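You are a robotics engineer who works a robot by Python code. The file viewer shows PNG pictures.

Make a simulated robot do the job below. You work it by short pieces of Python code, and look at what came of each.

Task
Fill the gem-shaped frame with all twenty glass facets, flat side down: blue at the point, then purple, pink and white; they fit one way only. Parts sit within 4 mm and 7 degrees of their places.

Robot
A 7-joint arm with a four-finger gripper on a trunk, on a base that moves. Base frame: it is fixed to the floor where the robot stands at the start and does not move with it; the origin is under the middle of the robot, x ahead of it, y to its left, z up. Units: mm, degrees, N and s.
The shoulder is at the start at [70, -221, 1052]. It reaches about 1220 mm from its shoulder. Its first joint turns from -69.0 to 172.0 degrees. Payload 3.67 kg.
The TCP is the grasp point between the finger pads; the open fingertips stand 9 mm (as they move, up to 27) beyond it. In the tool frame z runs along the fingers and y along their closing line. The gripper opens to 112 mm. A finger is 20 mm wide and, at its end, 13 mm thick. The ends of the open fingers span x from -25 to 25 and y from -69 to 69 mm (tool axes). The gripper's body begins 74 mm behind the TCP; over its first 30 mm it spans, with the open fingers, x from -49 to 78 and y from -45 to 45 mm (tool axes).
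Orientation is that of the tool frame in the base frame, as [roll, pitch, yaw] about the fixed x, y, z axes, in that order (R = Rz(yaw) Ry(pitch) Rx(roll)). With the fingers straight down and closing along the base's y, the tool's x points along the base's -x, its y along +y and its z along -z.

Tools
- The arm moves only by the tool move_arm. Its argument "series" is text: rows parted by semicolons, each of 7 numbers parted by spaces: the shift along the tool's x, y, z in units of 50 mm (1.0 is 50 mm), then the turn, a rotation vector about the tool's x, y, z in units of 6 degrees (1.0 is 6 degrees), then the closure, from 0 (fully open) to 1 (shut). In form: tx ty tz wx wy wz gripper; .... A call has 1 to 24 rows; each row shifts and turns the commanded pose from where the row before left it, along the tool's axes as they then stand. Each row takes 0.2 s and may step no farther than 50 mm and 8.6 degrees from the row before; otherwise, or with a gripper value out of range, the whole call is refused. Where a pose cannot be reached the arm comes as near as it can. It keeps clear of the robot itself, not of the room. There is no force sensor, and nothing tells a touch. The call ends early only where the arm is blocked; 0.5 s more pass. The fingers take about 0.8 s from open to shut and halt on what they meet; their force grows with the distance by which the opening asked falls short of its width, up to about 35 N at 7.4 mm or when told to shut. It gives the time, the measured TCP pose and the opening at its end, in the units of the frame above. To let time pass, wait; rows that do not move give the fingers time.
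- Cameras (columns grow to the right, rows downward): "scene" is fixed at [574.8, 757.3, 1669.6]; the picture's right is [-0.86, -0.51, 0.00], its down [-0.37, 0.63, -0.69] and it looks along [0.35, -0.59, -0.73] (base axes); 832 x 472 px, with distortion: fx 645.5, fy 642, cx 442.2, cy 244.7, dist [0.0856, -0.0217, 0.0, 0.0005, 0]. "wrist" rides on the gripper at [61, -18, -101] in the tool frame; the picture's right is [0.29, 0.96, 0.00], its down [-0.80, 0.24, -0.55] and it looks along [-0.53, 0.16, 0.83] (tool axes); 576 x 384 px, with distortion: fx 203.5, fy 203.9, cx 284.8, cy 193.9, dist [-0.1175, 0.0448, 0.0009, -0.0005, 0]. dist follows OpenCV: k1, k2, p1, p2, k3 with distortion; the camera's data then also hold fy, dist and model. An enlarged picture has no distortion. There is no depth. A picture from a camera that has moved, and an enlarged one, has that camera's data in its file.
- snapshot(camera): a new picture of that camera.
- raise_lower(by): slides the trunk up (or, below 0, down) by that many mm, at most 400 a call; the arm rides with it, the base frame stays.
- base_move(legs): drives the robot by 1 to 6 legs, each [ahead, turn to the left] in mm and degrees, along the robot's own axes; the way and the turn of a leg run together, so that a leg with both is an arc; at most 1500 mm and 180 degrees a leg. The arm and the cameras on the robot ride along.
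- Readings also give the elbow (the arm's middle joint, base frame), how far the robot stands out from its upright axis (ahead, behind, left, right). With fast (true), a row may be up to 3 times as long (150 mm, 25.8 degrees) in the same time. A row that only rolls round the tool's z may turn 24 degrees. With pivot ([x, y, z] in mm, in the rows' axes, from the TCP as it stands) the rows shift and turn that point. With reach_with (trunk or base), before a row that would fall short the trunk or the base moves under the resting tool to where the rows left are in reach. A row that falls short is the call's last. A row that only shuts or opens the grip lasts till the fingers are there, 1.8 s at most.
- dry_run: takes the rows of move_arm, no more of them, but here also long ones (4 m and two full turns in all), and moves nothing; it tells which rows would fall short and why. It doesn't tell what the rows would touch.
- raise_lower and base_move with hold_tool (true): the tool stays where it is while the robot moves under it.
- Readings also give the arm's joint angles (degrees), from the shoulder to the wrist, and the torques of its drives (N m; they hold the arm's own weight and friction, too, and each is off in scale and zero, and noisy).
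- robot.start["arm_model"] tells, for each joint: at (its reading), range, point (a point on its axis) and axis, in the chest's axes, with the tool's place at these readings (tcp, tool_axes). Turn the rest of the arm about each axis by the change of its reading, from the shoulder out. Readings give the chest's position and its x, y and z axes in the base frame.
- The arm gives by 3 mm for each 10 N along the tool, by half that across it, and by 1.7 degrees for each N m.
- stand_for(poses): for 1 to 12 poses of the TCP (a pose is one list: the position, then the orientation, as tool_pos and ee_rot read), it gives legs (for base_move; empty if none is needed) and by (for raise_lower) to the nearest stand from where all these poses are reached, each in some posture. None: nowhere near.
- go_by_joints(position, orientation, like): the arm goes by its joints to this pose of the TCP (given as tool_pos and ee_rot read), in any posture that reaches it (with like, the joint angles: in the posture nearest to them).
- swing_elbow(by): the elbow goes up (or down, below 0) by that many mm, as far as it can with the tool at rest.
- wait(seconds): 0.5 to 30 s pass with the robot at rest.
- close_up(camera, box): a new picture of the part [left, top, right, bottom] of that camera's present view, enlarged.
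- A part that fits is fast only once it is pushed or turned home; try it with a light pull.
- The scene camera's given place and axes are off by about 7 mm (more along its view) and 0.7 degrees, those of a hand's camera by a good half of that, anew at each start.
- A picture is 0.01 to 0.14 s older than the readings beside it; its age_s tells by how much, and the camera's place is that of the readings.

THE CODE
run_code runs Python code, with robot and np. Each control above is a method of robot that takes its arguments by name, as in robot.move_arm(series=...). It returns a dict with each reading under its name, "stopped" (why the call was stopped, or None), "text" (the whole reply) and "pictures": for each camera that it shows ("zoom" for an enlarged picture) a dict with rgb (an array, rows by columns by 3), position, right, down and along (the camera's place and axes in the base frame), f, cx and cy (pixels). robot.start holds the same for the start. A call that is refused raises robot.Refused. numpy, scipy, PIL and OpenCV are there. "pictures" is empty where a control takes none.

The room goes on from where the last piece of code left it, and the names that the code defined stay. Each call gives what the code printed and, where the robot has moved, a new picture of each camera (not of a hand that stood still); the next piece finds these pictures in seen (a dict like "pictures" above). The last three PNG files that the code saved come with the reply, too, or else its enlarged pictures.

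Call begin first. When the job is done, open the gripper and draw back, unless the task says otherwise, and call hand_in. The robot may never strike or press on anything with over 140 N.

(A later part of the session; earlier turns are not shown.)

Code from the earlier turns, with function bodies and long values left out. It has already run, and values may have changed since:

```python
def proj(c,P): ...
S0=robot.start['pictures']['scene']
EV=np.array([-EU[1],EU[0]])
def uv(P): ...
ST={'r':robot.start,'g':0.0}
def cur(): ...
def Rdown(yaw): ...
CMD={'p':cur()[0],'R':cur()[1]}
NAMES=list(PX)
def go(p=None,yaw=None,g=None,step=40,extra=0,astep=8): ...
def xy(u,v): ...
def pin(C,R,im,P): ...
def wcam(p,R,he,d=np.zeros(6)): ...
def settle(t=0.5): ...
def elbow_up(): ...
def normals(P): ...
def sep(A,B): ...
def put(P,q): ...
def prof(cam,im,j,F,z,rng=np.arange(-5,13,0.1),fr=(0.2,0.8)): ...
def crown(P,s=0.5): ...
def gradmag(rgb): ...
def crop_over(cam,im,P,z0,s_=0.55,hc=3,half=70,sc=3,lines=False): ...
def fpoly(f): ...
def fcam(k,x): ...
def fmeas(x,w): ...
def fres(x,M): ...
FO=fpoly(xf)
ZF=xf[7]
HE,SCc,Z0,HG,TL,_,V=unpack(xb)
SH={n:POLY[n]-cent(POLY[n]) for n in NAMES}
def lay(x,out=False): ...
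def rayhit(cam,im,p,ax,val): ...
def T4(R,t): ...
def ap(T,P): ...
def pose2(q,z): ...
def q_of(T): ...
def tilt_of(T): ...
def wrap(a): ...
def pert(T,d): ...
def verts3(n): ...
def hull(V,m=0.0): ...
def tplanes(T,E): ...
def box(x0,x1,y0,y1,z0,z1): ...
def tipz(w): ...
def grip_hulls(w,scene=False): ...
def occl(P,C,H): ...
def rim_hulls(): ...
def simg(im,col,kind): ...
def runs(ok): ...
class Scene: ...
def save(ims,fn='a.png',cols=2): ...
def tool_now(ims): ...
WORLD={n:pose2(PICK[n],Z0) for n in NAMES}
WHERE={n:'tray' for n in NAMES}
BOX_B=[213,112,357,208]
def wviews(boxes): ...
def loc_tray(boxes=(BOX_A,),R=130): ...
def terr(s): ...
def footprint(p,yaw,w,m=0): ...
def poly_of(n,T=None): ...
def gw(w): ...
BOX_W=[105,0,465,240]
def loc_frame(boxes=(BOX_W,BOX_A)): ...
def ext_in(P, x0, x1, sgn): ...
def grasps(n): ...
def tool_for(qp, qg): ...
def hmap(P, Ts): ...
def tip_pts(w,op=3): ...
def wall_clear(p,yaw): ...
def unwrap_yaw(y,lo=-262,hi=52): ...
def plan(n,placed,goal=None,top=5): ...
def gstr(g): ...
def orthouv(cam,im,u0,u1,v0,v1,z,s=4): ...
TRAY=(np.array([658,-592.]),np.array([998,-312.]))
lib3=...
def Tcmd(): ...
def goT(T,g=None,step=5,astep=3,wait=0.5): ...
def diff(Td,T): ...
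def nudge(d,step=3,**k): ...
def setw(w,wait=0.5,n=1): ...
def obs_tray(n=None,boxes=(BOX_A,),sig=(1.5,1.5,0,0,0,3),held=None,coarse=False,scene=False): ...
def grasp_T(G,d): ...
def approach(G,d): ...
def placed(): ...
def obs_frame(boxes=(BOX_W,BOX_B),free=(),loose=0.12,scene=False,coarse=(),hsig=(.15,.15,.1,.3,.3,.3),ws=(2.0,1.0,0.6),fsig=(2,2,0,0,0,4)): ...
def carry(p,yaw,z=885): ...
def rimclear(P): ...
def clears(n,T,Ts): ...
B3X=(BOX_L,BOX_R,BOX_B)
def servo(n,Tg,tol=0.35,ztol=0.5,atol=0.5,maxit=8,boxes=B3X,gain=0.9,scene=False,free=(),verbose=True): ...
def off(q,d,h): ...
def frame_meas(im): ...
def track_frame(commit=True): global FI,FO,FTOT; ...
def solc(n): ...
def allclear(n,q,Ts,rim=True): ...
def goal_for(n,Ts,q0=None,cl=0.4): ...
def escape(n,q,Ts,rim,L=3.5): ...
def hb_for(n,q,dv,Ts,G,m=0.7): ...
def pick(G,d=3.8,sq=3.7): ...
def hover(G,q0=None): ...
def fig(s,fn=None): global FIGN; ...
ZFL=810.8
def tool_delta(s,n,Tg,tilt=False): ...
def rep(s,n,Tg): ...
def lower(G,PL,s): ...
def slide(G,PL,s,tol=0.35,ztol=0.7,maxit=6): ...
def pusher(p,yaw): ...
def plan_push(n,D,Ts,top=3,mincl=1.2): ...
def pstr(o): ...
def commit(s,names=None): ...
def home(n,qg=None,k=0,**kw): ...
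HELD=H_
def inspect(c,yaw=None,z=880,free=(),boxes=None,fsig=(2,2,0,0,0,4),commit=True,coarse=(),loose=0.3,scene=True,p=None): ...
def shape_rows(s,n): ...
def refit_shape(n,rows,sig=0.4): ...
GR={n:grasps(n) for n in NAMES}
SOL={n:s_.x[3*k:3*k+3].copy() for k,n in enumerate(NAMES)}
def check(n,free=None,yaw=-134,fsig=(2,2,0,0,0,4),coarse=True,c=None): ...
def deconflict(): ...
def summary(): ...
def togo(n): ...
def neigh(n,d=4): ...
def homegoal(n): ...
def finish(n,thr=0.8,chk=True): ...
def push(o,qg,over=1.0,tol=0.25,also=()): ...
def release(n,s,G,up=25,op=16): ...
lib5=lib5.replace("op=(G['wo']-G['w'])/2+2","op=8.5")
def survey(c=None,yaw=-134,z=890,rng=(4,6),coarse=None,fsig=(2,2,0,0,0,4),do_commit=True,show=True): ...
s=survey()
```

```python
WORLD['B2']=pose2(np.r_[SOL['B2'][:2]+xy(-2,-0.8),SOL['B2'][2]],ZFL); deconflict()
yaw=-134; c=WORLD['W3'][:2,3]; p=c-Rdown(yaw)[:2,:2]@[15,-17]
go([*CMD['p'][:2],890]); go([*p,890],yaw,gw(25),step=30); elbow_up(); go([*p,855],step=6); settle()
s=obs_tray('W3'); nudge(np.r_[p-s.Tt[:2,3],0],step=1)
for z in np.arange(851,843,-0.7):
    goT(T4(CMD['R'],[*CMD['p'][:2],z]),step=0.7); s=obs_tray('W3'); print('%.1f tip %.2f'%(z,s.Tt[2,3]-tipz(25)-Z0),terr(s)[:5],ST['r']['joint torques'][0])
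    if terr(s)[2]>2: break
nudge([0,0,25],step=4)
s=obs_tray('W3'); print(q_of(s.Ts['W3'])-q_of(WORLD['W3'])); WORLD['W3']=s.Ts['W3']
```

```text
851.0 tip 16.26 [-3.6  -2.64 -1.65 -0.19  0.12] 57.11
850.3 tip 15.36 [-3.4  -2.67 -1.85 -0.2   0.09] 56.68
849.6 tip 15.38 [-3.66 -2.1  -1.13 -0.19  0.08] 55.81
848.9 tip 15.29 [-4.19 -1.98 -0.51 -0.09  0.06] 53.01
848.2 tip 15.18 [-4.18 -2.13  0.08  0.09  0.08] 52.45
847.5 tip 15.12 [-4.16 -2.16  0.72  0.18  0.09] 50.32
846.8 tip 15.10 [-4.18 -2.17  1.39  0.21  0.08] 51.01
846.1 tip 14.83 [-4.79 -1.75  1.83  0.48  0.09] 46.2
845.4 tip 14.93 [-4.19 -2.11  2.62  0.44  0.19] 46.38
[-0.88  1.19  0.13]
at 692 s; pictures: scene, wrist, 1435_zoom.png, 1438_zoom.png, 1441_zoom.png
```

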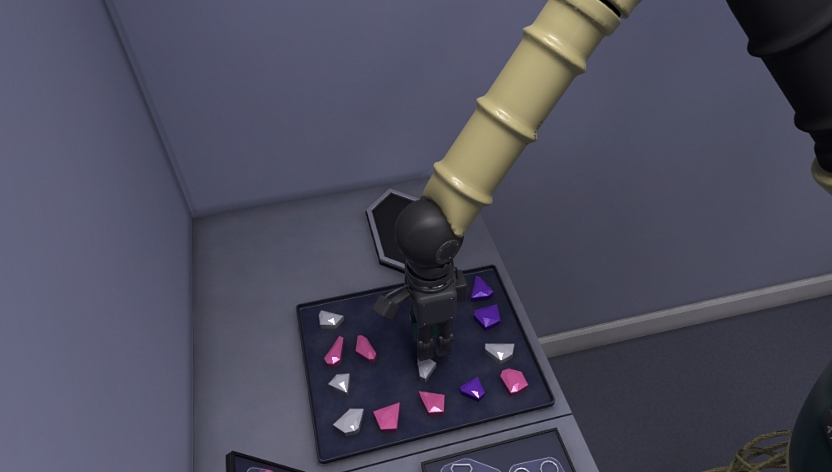

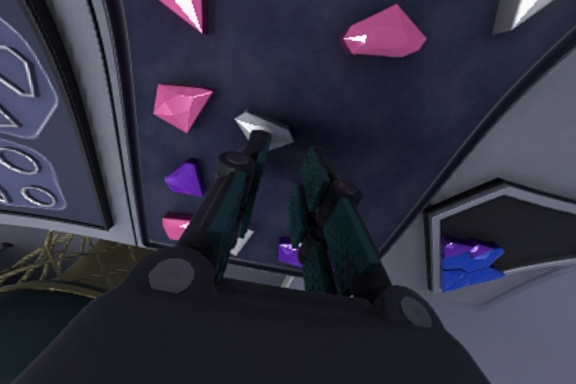

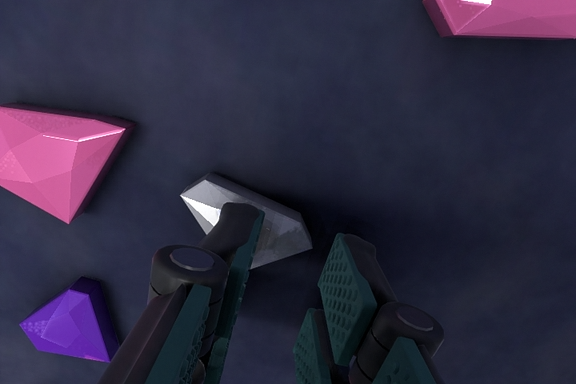

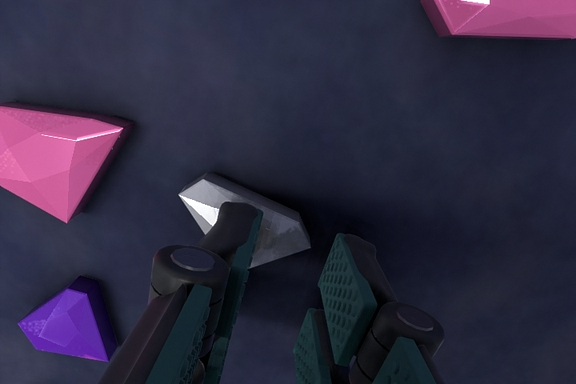

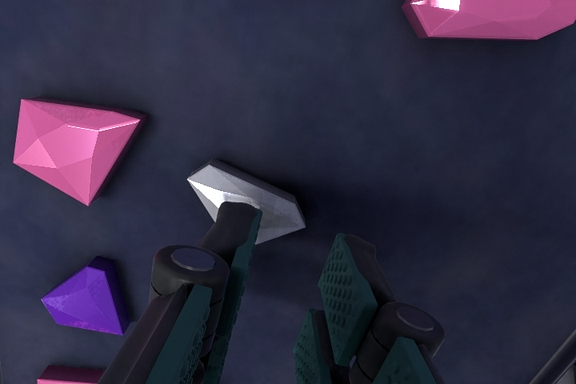

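```python
def hmap(P,Ts):
    h=np.full(len(P),ZFL); nO=normals(FO); d=((nO*FO).sum(1)-P@nO.T).min(1); h[(d>-1.5)&(d<9.5)]=ZF+0.8
    for n,T in Ts.items():
        Q=poly_of(n,T); N=normals(Q); h[(P@N.T-(Q*N).sum(1)).max(1)<1.0]=ZFL+15.9
    return h
lib5=lib5.replace("def hb_for(n,q,dv,Ts,G,m=0.7)","def hb_for(n,q,dv,Ts,G,m=1.1)").replace("def pick(G,d=3.8","def pick(G,d=3.5"); exec(lib5)
lib3=lib3.replace("assert ok[0]>=0.6*ok[2] and ok[0]>=6","assert ok[0]>=0.6*ok[2] and ok[0]>=6\n    CMD['p']=s.Tt[:3,3].copy()").replace("print(' at',e)","pass").replace("nudge(e*0.8)","nudge(e*0.8*[1,1,1,abs(e[3])>0.4,abs(e[4])>0.4,abs(e[5])>0.3],step=0.5)").replace("step=2.5)","step=1.5)"); exec(lib3)
def slide(G,PL,s,tol=0.5,zlo=-0.45,zhi=1.3,maxit=6):
    n=G['n']; Tg=off(PL['q'],0,PL['hb']); dv=np.r_[PL['dv']/np.linalg.norm(PL['dv']),0]
    d=tool_delta(s,n,Tg); d[2]=max(d[2],-0.3)+0.2; nudge(d+np.r_[0.7*dv,0,0,0],step=0.6); s=obs_frame(B3X); e=rep(s,n,Tg)
    for i in range(maxit):
        if np.linalg.norm(e[:2])<tol and zlo<-e[2]<zhi and abs(e[5])<0.7: break
        d=tool_delta(s,n,Tg)*0.8
        if 0<-e[2]<0.8: d[2]=0
        nudge(d,step=0.4); s=obs_frame(B3X); e=rep(s,n,Tg)
    return s
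def lower(G,PL,s):
    n=G['n']; Tg=off(PL['q'],PL['dv'],PL['hb']+0.8)
    d=tool_delta(s,n,Tg); nudge(d+[0,0,2.5,0,0,0],step=2); s=obs_frame(B3X)
    nudge(tool_delta(s,n,Tg),step=0.7); s=obs_frame(B3X); rep(s,n,Tg); return s
G=[g for g in plan('U5',placed()) if g['y1']>-200][0]; print(gstr(G))
s=pick(G); s,PL=hover(G); s=lower(G,PL,s); s=slide(G,PL,s); fig(s)
release('U5',s,G); s=survey(z=920); fig(s)
```

```text
U5 e1 slot w26.6 m12.6 x1 com2 span29 | yaw 5->-102 wall137 tray4.2 tip15.9 cost0.8
frame shift [-0.07  0.06  0.02] 36
seen U5 (14, 14, 14) [ 0.08  0.05 -0.11]
 above [ 0.47  0.04 -8.82  0.03  0.07  0.06]
gripped w 26.3 plan 26.6 shift [-0.18 -0.45 -0.04  0.14 -0.24 -0.01] depth 2.7 (28, 28, 28)
lifted [-0.14 -0.02  0.33  0.   -0.56  0.13] (28, 28, 28) 26.3
goal off nominal uv [0.36 0.29] 1.77 {'U2': 0.31, 'U4': 0.33} hb 8.7 escape uv [3.19 1.45] 2.5
t 719.7 pos [1026.2, 97.5, 863.3] rot [179.9, 0.2, 79.9] w 26.3 q [143.7, 29.2, 4.7, 102.1, 142.0, 46.3, -36.3] elb uvz [ 424. -628.] 1397.5 err [0.27 1.22 0.69] [-0.21 -0.06  0.34]
  e [-0.73  0.31 -2.35  0.6   0.09 -0.27] h 19.4 {'U4': 2.08} 26 (24, 24, 38)
  e [-0.71 -0.77 -0.71  0.17 -0.16  0.19] h 17.7 {} 22 (30, 30, 38)
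  e [-0.2   0.03  0.78  0.15 -0.16  0.25] h 16.2 {'U4': 2.63} 22 (30, 30, 38)
  e uv [-0.58 -0.53] [ 0.04 -0.05 -0.1  -0.18] h 9.5 {} 22 (30, 30, 38)
  e uv [-0.66  0.09] [-1.31 -0.12 -0.12 -0.1 ] h 10.0 {'U2': 0.94, 'U4': 0.43} 18 (30, 30, 38)
  e uv [-0.17 -0.19] [-0.09 -0.04 -0.1  -0.16] h 8.8 {'U2': 0.46, 'U4': 0.53} 20 (30, 30, 38)
frame shift [ 0.02 -0.04  0.01] 34
fit {'B1': '33/38', 'B2': '22/30', 'B3': '23/34', 'B4': '52/58', 'U2': '36/42', 'B5': '24/34', 'U4': '32/42', 'U5': '27/30'} cam [ 0.11 -0.32  0.79]
B3 -0.5 -0.4 -1.1° | B2 -1.9 -0.7 -0.1° | B1 -0.9 -0.1 -0.4° | B5 0.0 1.2 0.2° | B4 -0.6 1.3 0.4° | U2 0.6 0.3 1.6° | U4 -0.0 0.4 0.0° | U5 2.9 -1.2 -0.1°
at 735 s; pictures: scene, wrist, f023.png, f024.png
```

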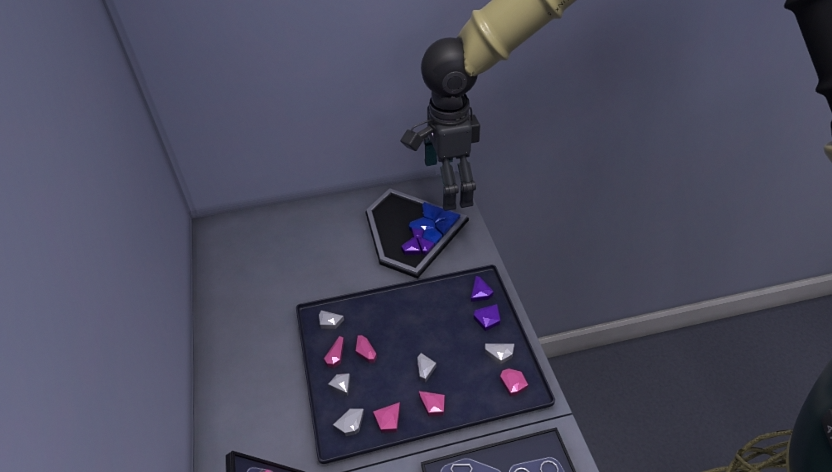

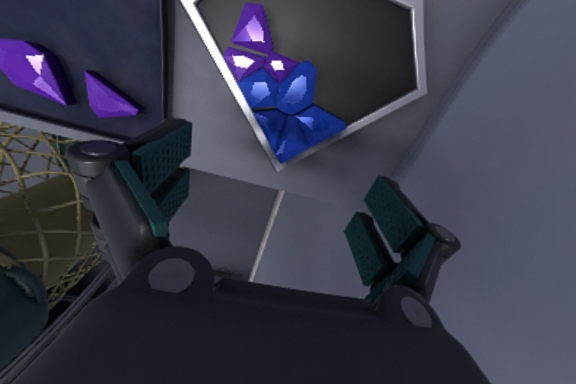

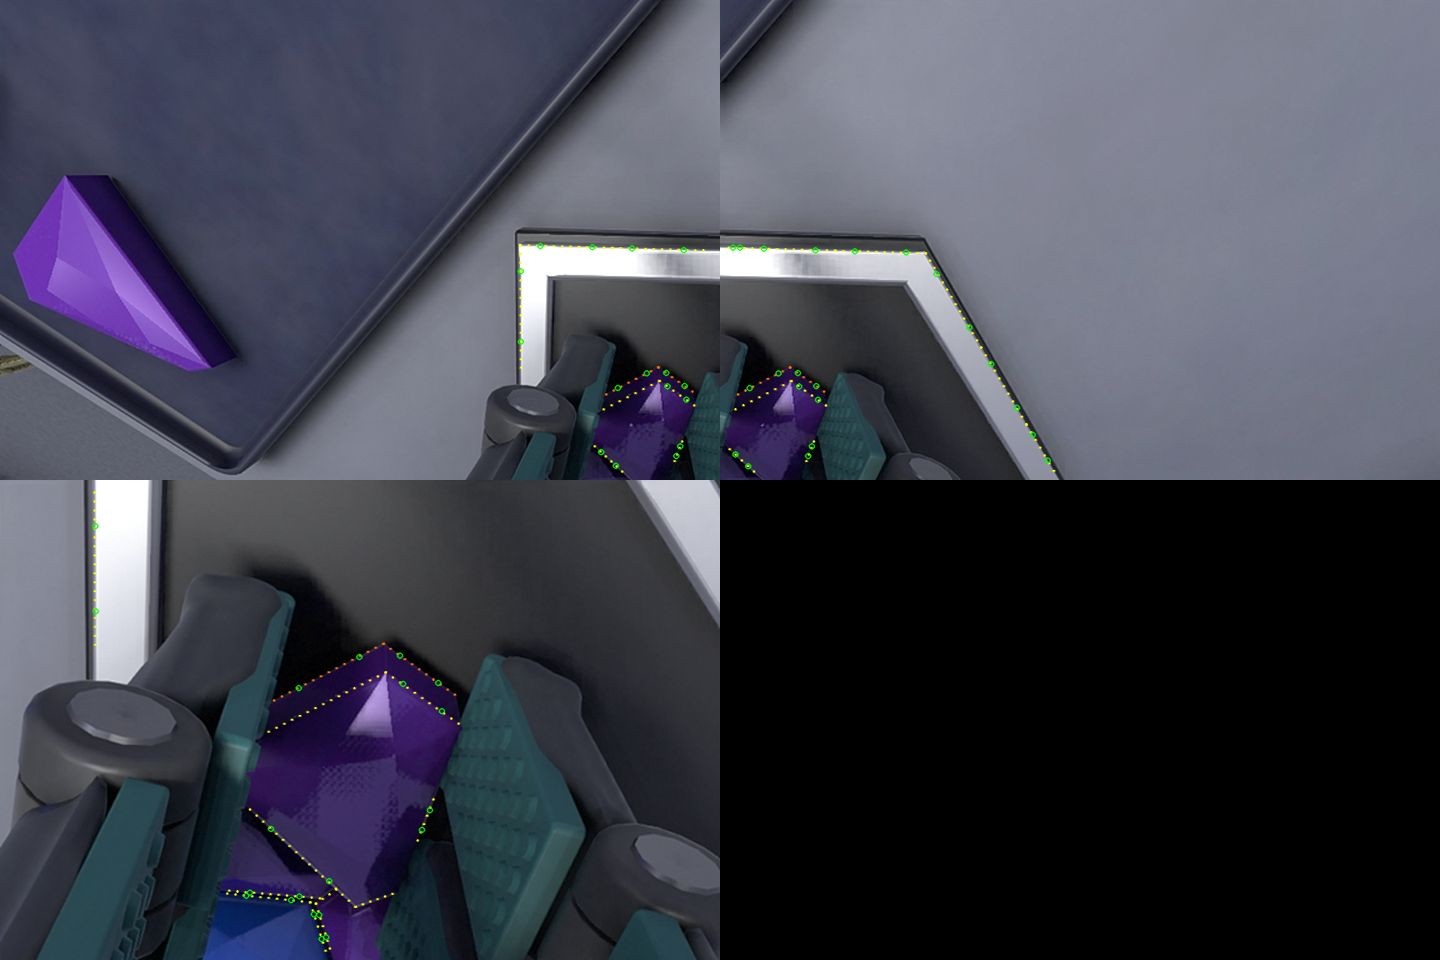

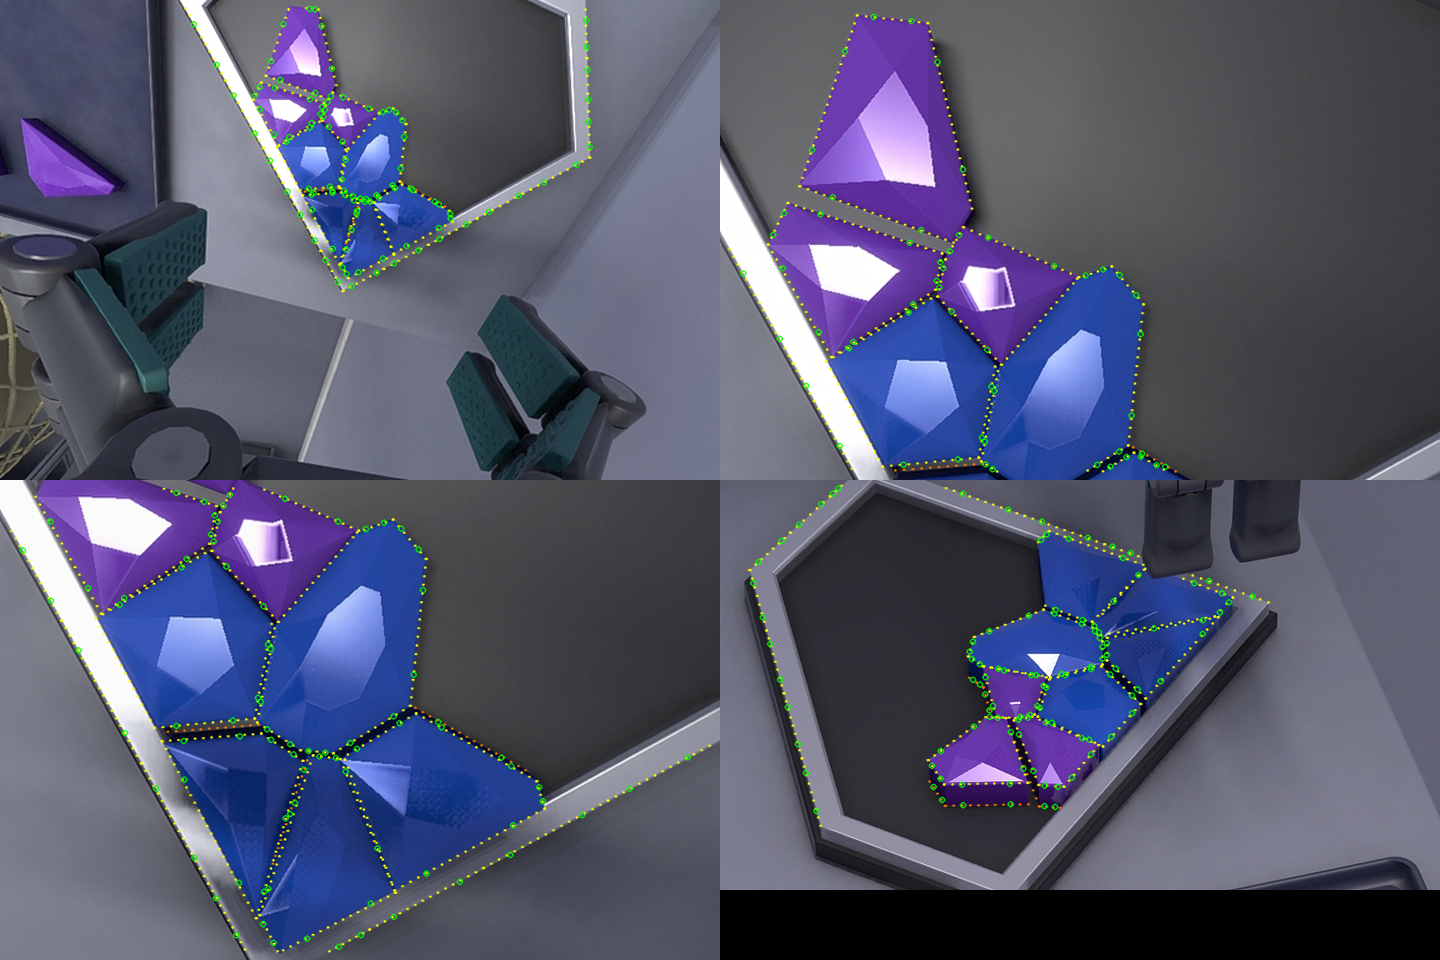

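```python
s=home('U5',homegoal('U5'),over=0.8); s=survey(z=920); fig(s)
for n in ['U3','U1']: print(' || '.join(gstr(g) for g in plan(n,placed(),top=2)))
```

```text
to go uv [-4.4   0.63] 0.1
  U5 edge 2 face -y yaw -32 lever -0.5 clear 6.0 L 4.4 ang 21 cost 1.8
  U5 edge 2 face -y yaw -32 lever -0.5 clear 6.0 L 4.4 ang 21 cost 1.8
  U5 edge 2 face -y yaw -32 lever -0.5 clear 6.0 L 4.4 ang 21 cost 1.8
  push rem 5.3(h6.8) 3.6(h6.8) 2.0(h6.9) 0.3(h6.9) -0.4(h6.3)
frame shift [ 0.02 -0.05  0.01] 36
fit {'B1': '32/38', 'B2': '23/32', 'B3': '16/22', 'B4': '56/64', 'U2': '30/40', 'B5': '28/46', 'U4': '32/42', 'U5': '27/34'} cam [ 0.2  -0.22 -0.37]
B3 -0.7 -0.2 0.5° | B2 -2.0 -0.7 -0.1° | B1 -1.2 -0.0 -0.0° | B5 -0.9 0.3 0.2° | B4 -1.1 0.6 0.2° | U2 -0.9 -0.2 0.0° | U4 -0.7 -0.4 -0.0° | U5 -1.6 -0.5 -0.0°
U3 e3 slot w39.2 m15.9 x4 com3 span34 | yaw -53->-53 wall53 tray2.5 tip15.9 cost2.2 || U3 e3 slot w39.2 m15.9 x-4 com3 span34 | yaw -233->-233 wall8 tray2.5 tip15.9 cost3.5
U1 e2 pad w39.9 m9.4 x8 com8 span39 | yaw -25->-131 wall23 tray3.9 tip15.9 cost4.8 || U1 e2 pad w39.9 m9.8 x6 com8 span39 | yaw -25->-131 wall23 tray3.2 tip15.9 cost4.8
at 766 s; pictures: scene, wrist, f025.png
```

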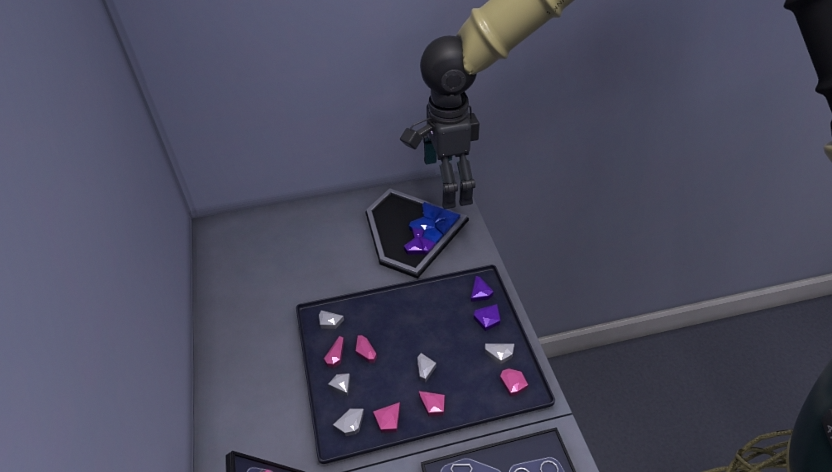

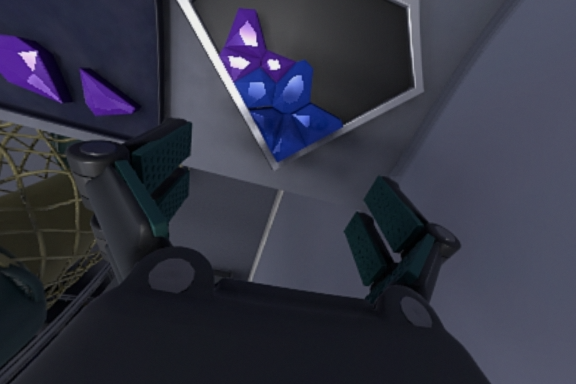

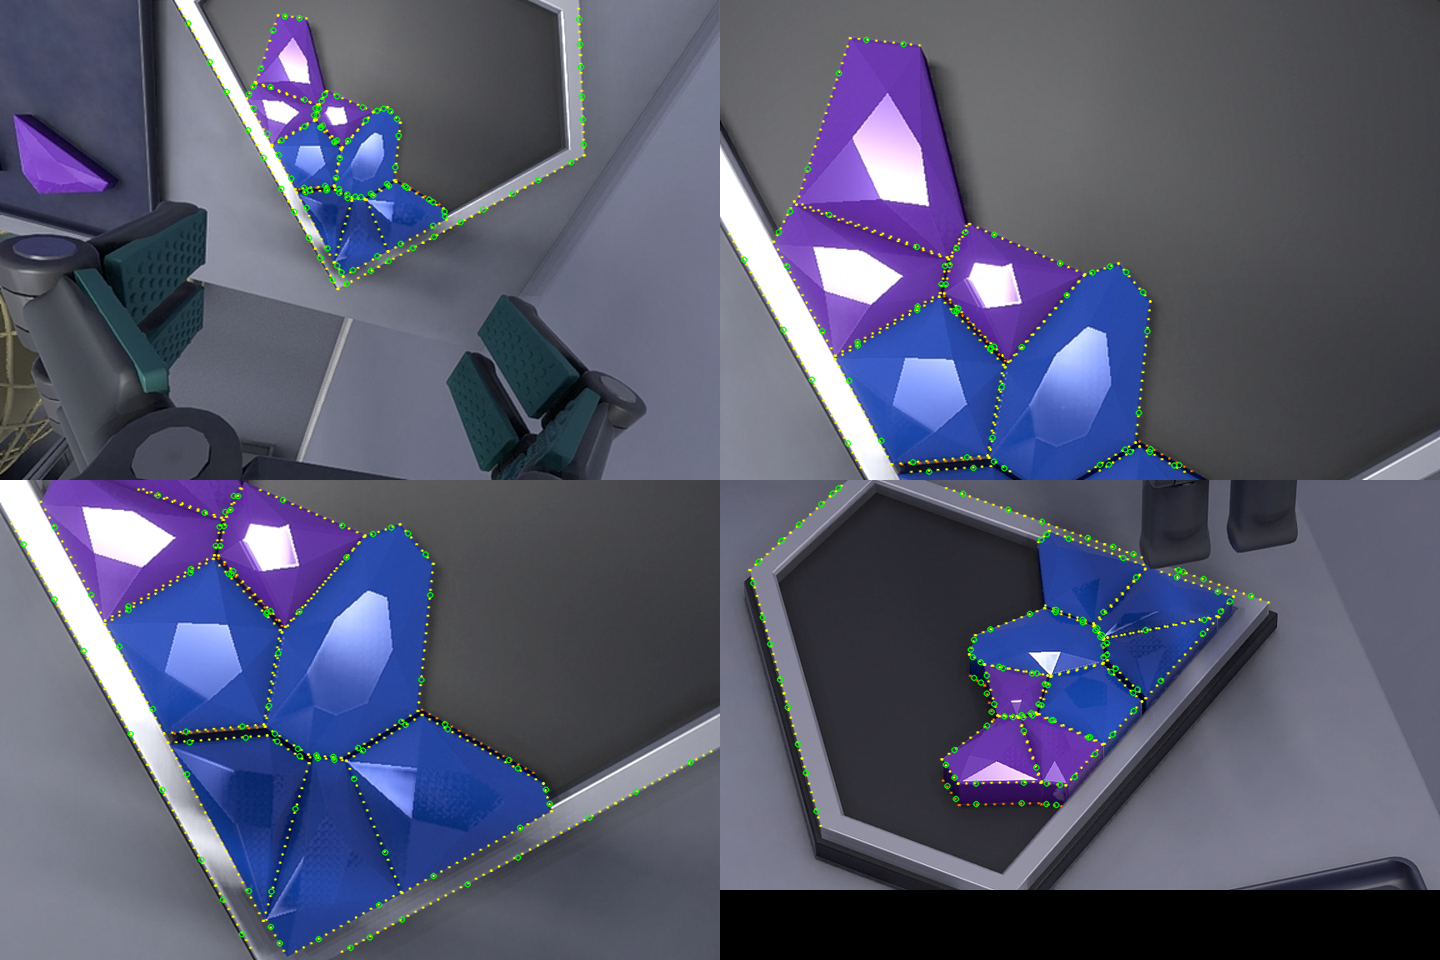

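```python
def do(G,thr=0.9,q0=None):
    n=G['n']; print(gstr(G)); s=pick(G); s,PL=hover(G,q0); s=lower(G,PL,s); s=slide(G,PL,s); fig(s)
    release(n,s,G); s=survey(z=920,rng=(5,9)); D=homegoal(n)[:2]-WORLD[n][:2,3]; print('left uv',uv(D[None])[0]); fig(s); return s
G=plan('U3',placed())[0]; s=do(G)
```

```text
U3 e3 slot w39.2 m15.9 x4 com3 span34 | yaw -53->-53 wall53 tray2.5 tip15.9 cost2.2
frame shift [-0.08  0.1   0.02] 36
seen U3 (12, 12, 12) [-0.05  0.02  0.02]
 above [ 0.47  0.27 -9.22  0.05 -0.09 -0.04]
gripped w 39.4 plan 39.2 shift [ 0.58 -0.07 -0.03 -0.03  0.03 -0.26] depth 4.0 (24, 24, 24)
lifted [-0.13  0.11  0.4  -0.35 -0.33  0.06] (24, 24, 24) 39.4
goal off nominal uv [-1.29  0.32] 0.0 {'B1': 0.5, 'B4': 0.97} hb 10.0 escape uv [ 3.37 -0.94] 2.5
t 799.1 pos [1077.8, 20.2, 862.3] rot [-179.7, 0.3, 126.8] w 39.4 q [143.6, 36.1, 2.8, 96.2, 138.9, 50.7, -89.2] elb uvz [ 387. -676.] 1366.5 err [-1.    0.47 -1.3 ] [-0.42  0.06  0.04]
  e [ 0.46  0.7  -2.43  0.25 -0.48 -0.02] h 19.4 {'B4': 2.66} 21 (28, 28, 30)
  e [-0.48  1.18 -1.28 -0.01 -0.17  0.03] h 18.3 {} 21 (28, 28, 30)
  e [-0.01 -0.12 -0.3  -0.1  -0.18 -0.06] h 17.3 {'B4': 2.66} 22 (28, 28, 30)
  e uv [ 0.04 -0.08] [ 0.2  -0.04 -0.09 -0.01] h 10.6 {'B4': 2.61} 22 (30, 30, 30)
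  e uv [-1.5   0.66] [ 1.18 -0.04 -0.17 -0.01] h 8.8 {'B1': 2.08, 'B4': 1.94} 22 (30, 30, 30)
  e uv [-0.41 -0.31] [-1.58 -0.08 -0.25  0.02] h 11.6 {'B1': 0.86, 'B4': 0.77} 21 (28, 28, 30)
  e uv [0.84 0.48] [-0.21 -0.14 -0.55  0.09] h 10.2 {'B1': -0.25, 'B4': 1.12} 22 (30, 30, 30)
  e uv [-0.46 -0.94] [ 0.54 -0.1  -0.3  -0.15] h 9.5 {'B1': 0.79, 'B4': 0.18} 22 (22, 22, 24)
  e uv [0.25 0.7 ] [-0.2  -0.1  -0.39 -0.04] h 10.2 {'B1': 0.35, 'B4': 1.43} 22 (28, 28, 30)
  e uv [ 0.54 -0.18] [ 0.37 -0.15 -0.6   0.1 ] h 9.6 {'B1': -0.06, 'B4': 0.57} 22 (24, 26, 30)
  e uv [-0.15 -0.16] [-0.31 -0.19 -0.68  0.09] h 10.3 {'B1': 0.63, 'B4': 0.81} 22 (29, 30, 30)
frame shift [ 0.02 -0.05  0.01] 36
fit {'B1': '31/38', 'B2': '18/26', 'B3': '20/30', 'B4': '55/64', 'U2': '26/34', 'U3': '44/48', 'B5': '29/46', 'U4': '31/42', 'U5': '34/42'} cam [-0.35 -0.9  -0.04]
B3 -1.0 0.0 0.1° | B2 -1.6 -0.3 -0.1° | B1 -1.6 0.4 -0.1° | B5 -0.8 0.3 0.0° | B4 -1.3 0.8 0.0° | U2 -1.3 -0.2 -0.1° | U3 0.6 -0.2 2.6° | U4 -0.7 -0.3 -0.2° | U5 -1.8 -0.4 0.2°
left uv [-1.85  0.53]
at 824 s; pictures: scene, wrist, f026.png, f027.png
```

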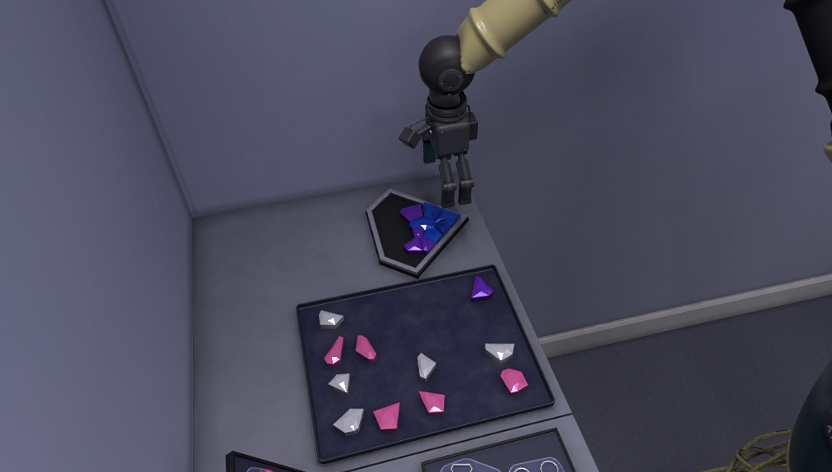

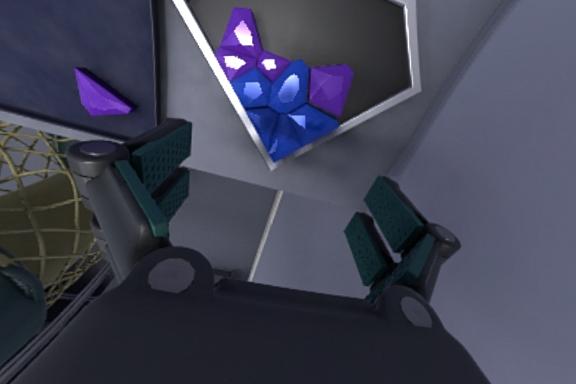

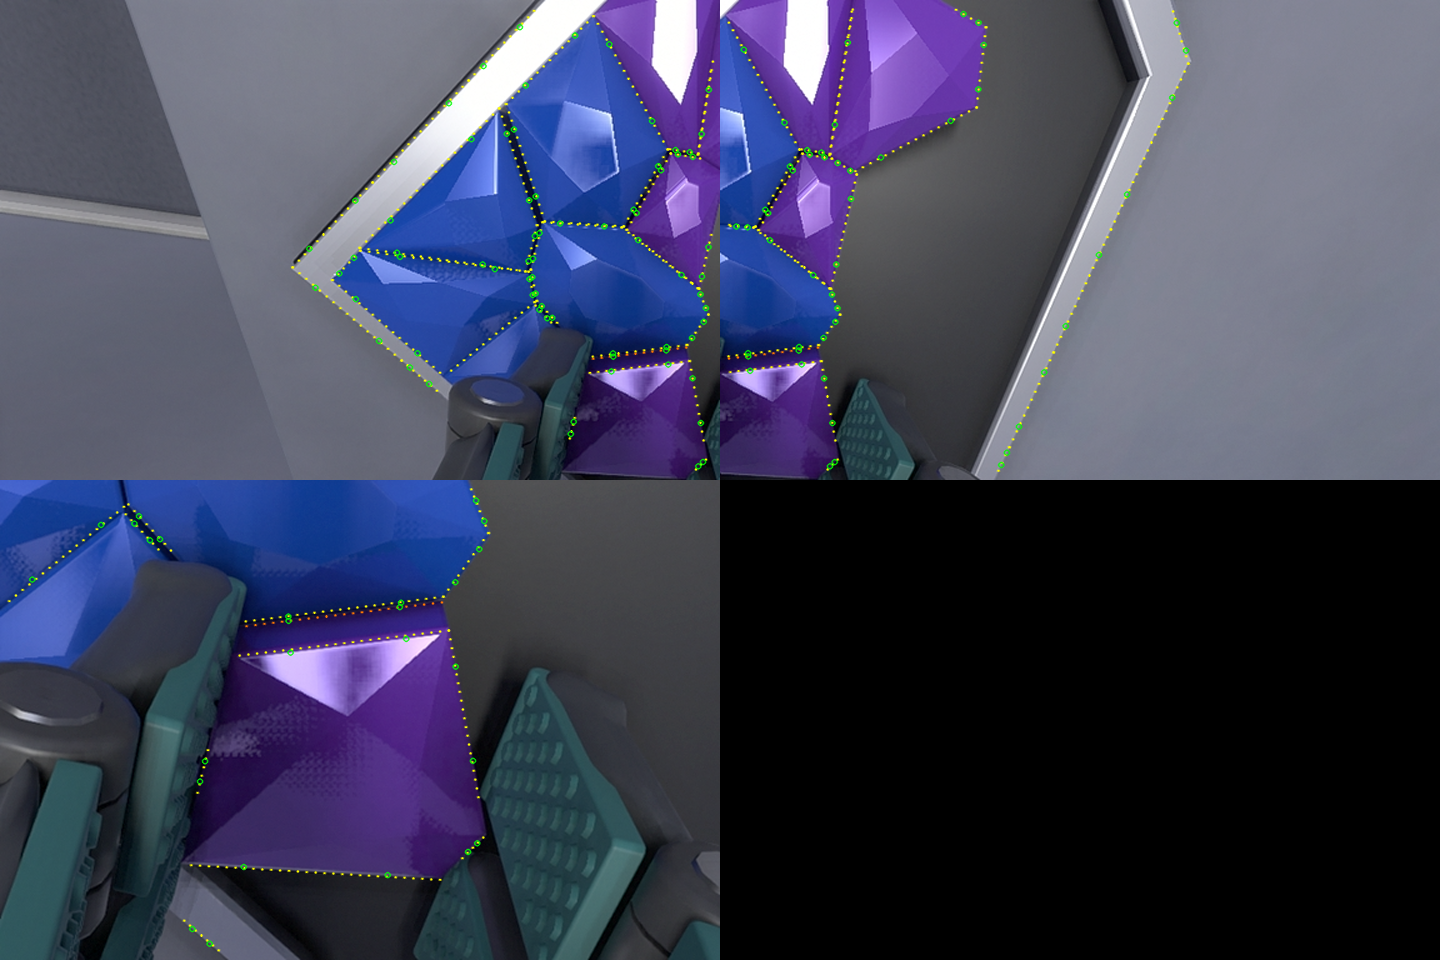

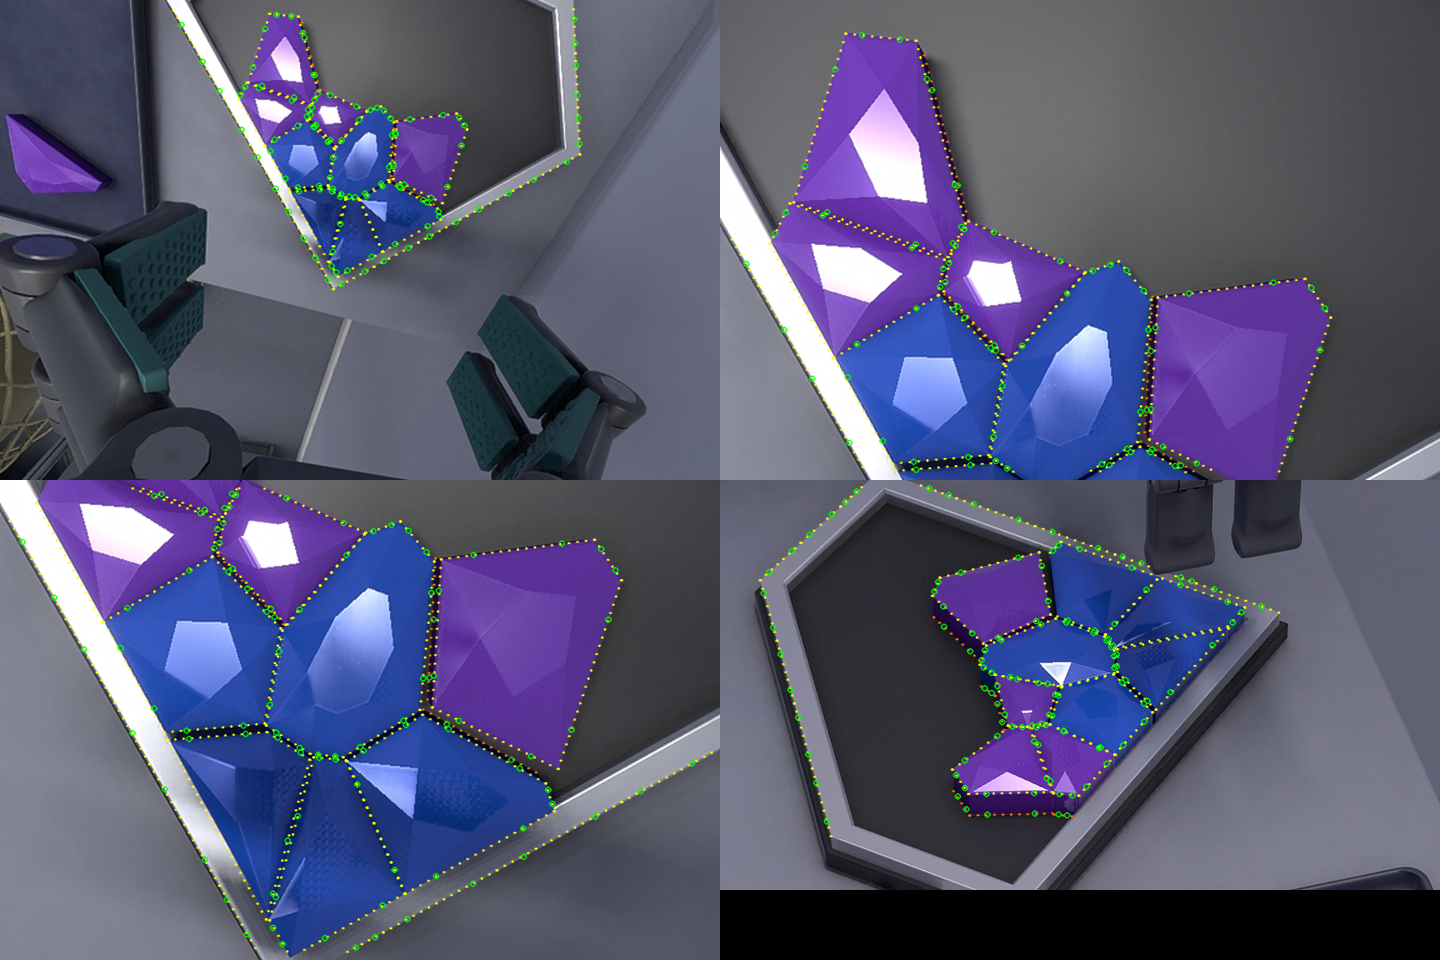

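```python
qg=homegoal('U3'); qg[:2]+=xy(-0.4,0.3)
s=home('U3',qg,over=0.8); s=survey(z=920,coarse=('U3',)); fig(s)
for g in plan('U1',placed(),top=6): print(gstr(g))
```

```text
to go uv [-2.25  0.83] -2.6
  U3 edge 0 face +x yaw 17 lever -2.3 clear 6.0 L 2.4 ang 8 cost -0.6
  U3 edge 0 face +x yaw 17 lever -2.3 clear 6.0 L 2.4 ang 8 cost -0.6
  U3 edge 0 face +x yaw 17 lever -2.3 clear 6.0 L 2.4 ang 8 cost -0.6
  push rem 2.0(h5.8) 0.4(h7.2) 0.4(h7.4) 0.1(h7.1)
frame shift [ 0.02 -0.05  0.01] 36
fit {'B1': '32/34', 'B2': '15/28', 'B3': '22/30', 'B4': '57/64', 'U2': '26/34', 'U3': '40/42', 'B5': '30/46', 'U4': '32/42', 'U5': '29/34'} cam [ 0.32 -0.91  0.54]
B3 -1.0 0.1 0.3° | B2 -1.1 0.1 -0.1° | B1 -1.5 0.6 0.5° | B5 -0.8 0.4 -0.0° | B4 -1.3 0.7 1.3° | U2 -1.3 -0.1 -0.1° | U3 -1.7 1.1 1.7° | U4 -0.5 -0.1 0.2° | U5 -1.6 -0.2 0.0°
U1 e2 pad w39.9 m9.4 x8 com8 span39 | yaw -25->-131 wall23 tray3.9 tip15.9 cost4.8
U1 e2 pad w39.9 m9.8 x6 com8 span39 | yaw -25->-131 wall23 tray3.2 tip15.9 cost4.8
U1 e2 pad w39.9 m9.8 x4 com8 span39 | yaw -25->-131 wall23 tray2.6 tip15.9 cost4.9
U1 e2 pad w39.9 m9.8 x2 com8 span39 | yaw -25->-131 wall23 tray1.9 tip15.9 cost5.0
U1 e2 pad w39.9 m9.8 x-0 com8 span39 | yaw -25->-131 wall23 tray1.3 tip15.9 cost5.1
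U1 e2 pad w39.9 m7.4 x10 com8 span37 | yaw -25->-131 wall23 tray4.5 tip15.9 cost5.8
at 857 s; pictures: scene, wrist, f028.png
```

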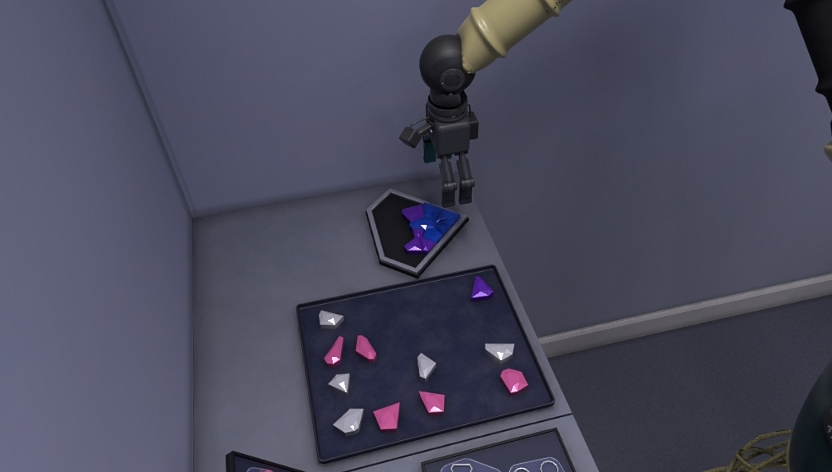

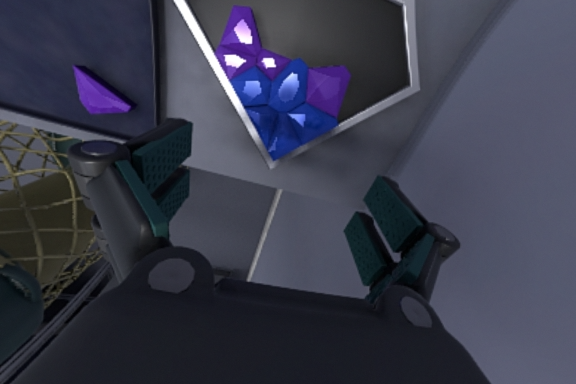

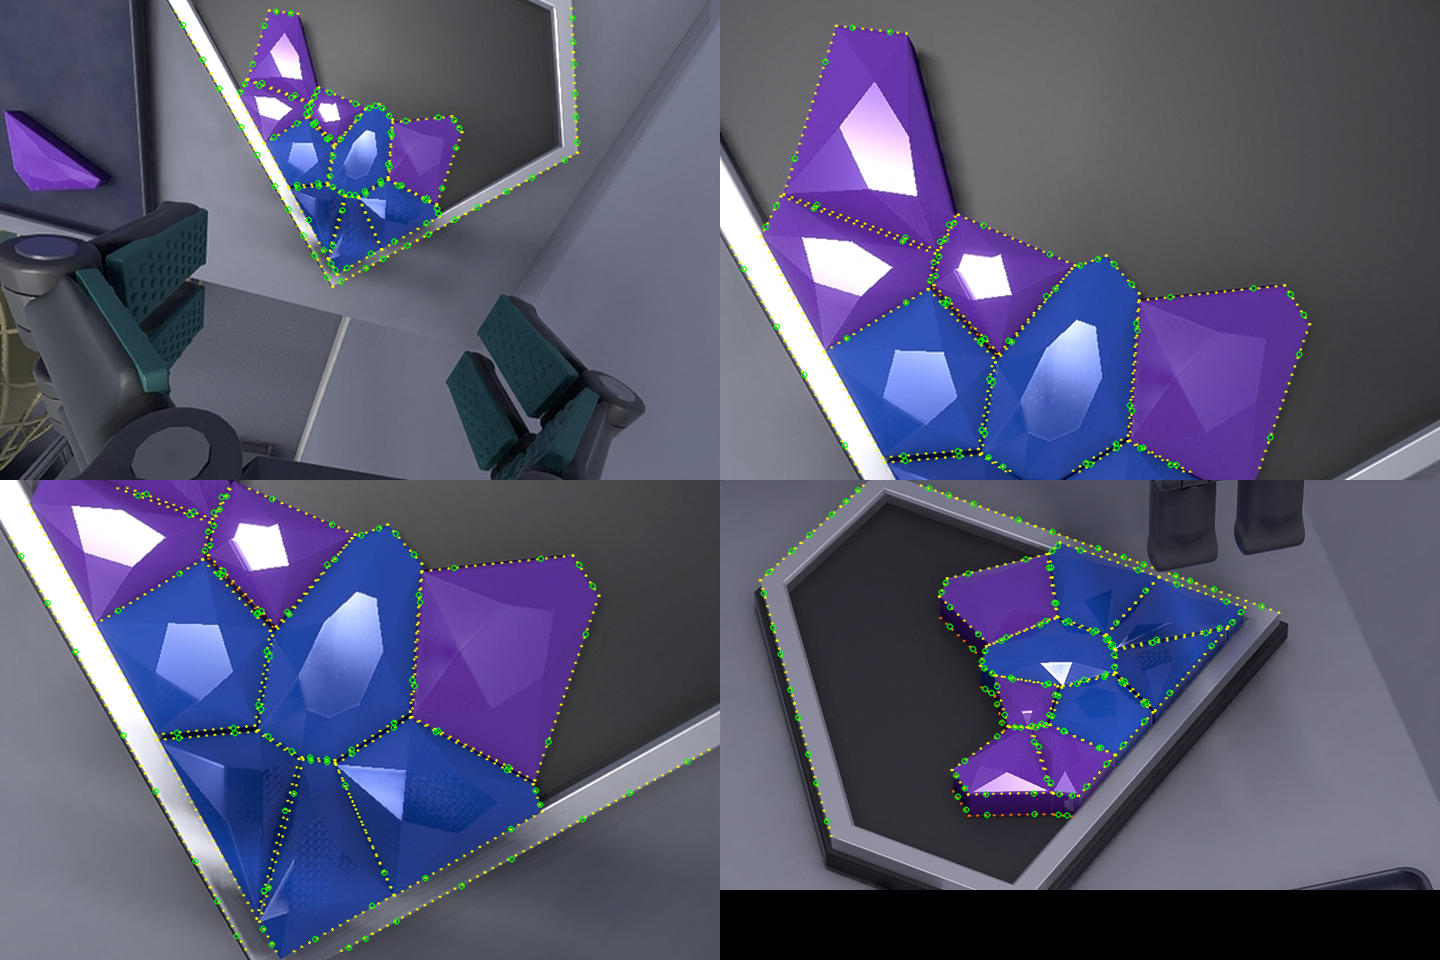

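```python
def tray_grasps(n):
    out=[]; qp=q_of(WORLD[n]); others=[poly_of(m) for m in NAMES if m!=n and WHERE[m]=='tray']
    for g in GR[n]:
        p0,y0=tool_for(qp,g['q']); Y0=unwrap_yaw(y0)
        if not Y0: continue
        F=footprint(p0,y0,g['wo']+6); cl=min([sep(f,o) for f in F for o in others]+[20]); q=uv(np.vstack(F)); cl=min(cl,(q-TRAY[0]).min(),(TRAY[1]-q).min())
        if cl>1.5: out.append(dict(g,y0=Y0[0],y1=0,p0=p0,cl=cl,wc=0,tip=0,cost=-0.5*min(g['m'],9)+0.2*g['com']+max(0,5-cl)*0.6))
    return sorted(out,key=lambda g:g['cost'])
def relocate(G,u,v,dyaw):
    n=G['n']; q=q_of(WORLD[n]); qn=np.r_[xy(u,v),q[2]+dyaw]; p,y=tool_for(qn,G['q']); y=G['y0']+dyaw; assert -288<y<22
    others=[poly_of(m) for m in NAMES if m!=n and WHERE[m]=='tray']; assert min(sep(f,o) for f in footprint(p,y,G['w']+16)+[put(SH[n],qn)] for o in others)>6
    pick(G,d=5.0); H=HELD[n]
    go([*CMD['p'][:2],880],step=10); go([*p,880],y,step=20); go([*p,Z0+H[2,3]+7],step=4); settle()
    for i in range(4):
        s=obs_tray(n,(BOX_W,BOX_B),sig=(.15,.15,.1,.3,.3,.3),held=H,scene=True); h=s.Ts[n][2,3]-Z0; print(' h %.1f'%h,s.sd[2])
        if h<1.3: break
        nudge([0,0,-(h-0.6)],step=1)
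    setw(G['w']+12); del HELD[n]; WORLD[n]=pose2(q_of(s.Ts[n]),Z0); WHERE[n]='tray'; nudge([0,0,20],step=5)
    s=obs_tray(n,(BOX_W,BOX_B),coarse=True,scene=True); print('lies',q_of(s.Ts[n])-q_of(WORLD[n]),s.nobs(n)); WORLD[n]=s.Ts[n]; return s
G=tray_grasps('U1')[0]; print(gstr(G))
s=relocate(G,780,-500,-90); fig(s)
for g in plan('U1',placed(),top=4): print(gstr(g))
```

```text
U1 e2 pad w39.9 m9.4 x-8 com8 span39 | yaw -205->0 wall0 tray3.9 tip0.0 cost-2.3
Traceback (most recent call last):
  File "code80", line 22, in <module>
    s=relocate(G,780,-500,-90); fig(s)
  File "code80", line 11, in relocate
    n=G['n']; q=q_of(WORLD[n]); qn=np.r_[xy(u,v),q[2]+dyaw]; p,y=tool_for(qn,G['q']); y=G['y0']+dyaw; assert -288<y<22
                                                                                                             ^^^^^^^^^
AssertionError
at 857 s; pictures: none, as the robot has not moved
```

```python
G=[g for g in tray_grasps('U1') if g['y0']>-100][0]; print(gstr(G))
s=relocate(G,780,-500,-90); fig(s)
for g in plan('U1',placed(),top=4): print(gstr(g))
```

```text
U1 e2 pad w39.9 m9.4 x8 com8 span39 | yaw -25->0 wall0 tray3.9 tip0.0 cost-2.3
frame shift [-0.08  0.09  0.01] 34
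seen U1 (14, 14, 14) [ 0.26 -0.39 -0.04]
 above [-1.4   0.04 -9.49 -0.12  0.03 -0.14]
gripped w 40.3 plan 39.9 shift [ 0.52  0.09 -0.   -0.07 -0.16 -0.49] depth 5.2 (28, 28, 28)
lifted [-0.05  0.09  0.08 -0.49 -0.52 -0.13] (28, 28, 28) 40.3
 h 6.0 0.19040162753709425
 h -0.5 0.1884875134880774
lies [0.89 0.75 0.61] (42, 42, 44)
U1 e0 slot w40.2 m12.5 x-0 com2 span31 | yaw -49->-65 wall26 tray20.0 tip15.9 cost0.7
U1 e4 slot w31.1 m21.5 x4 com2 span45 | yaw 20->4 wall21 tray20.0 tip15.9 cost1.1
U1 e4 slot w31.1 m21.5 x-4 com2 span45 | yaw -160->-176 wall11 tray20.0 tip15.9 cost1.5
U1 e4 pad w35.0 m16.7 x6 com2 span45 | yaw -160->-176 wall18 tray20.0 tip15.9 cost2.9
at 887 s; pictures: scene, wrist, f029.png
```

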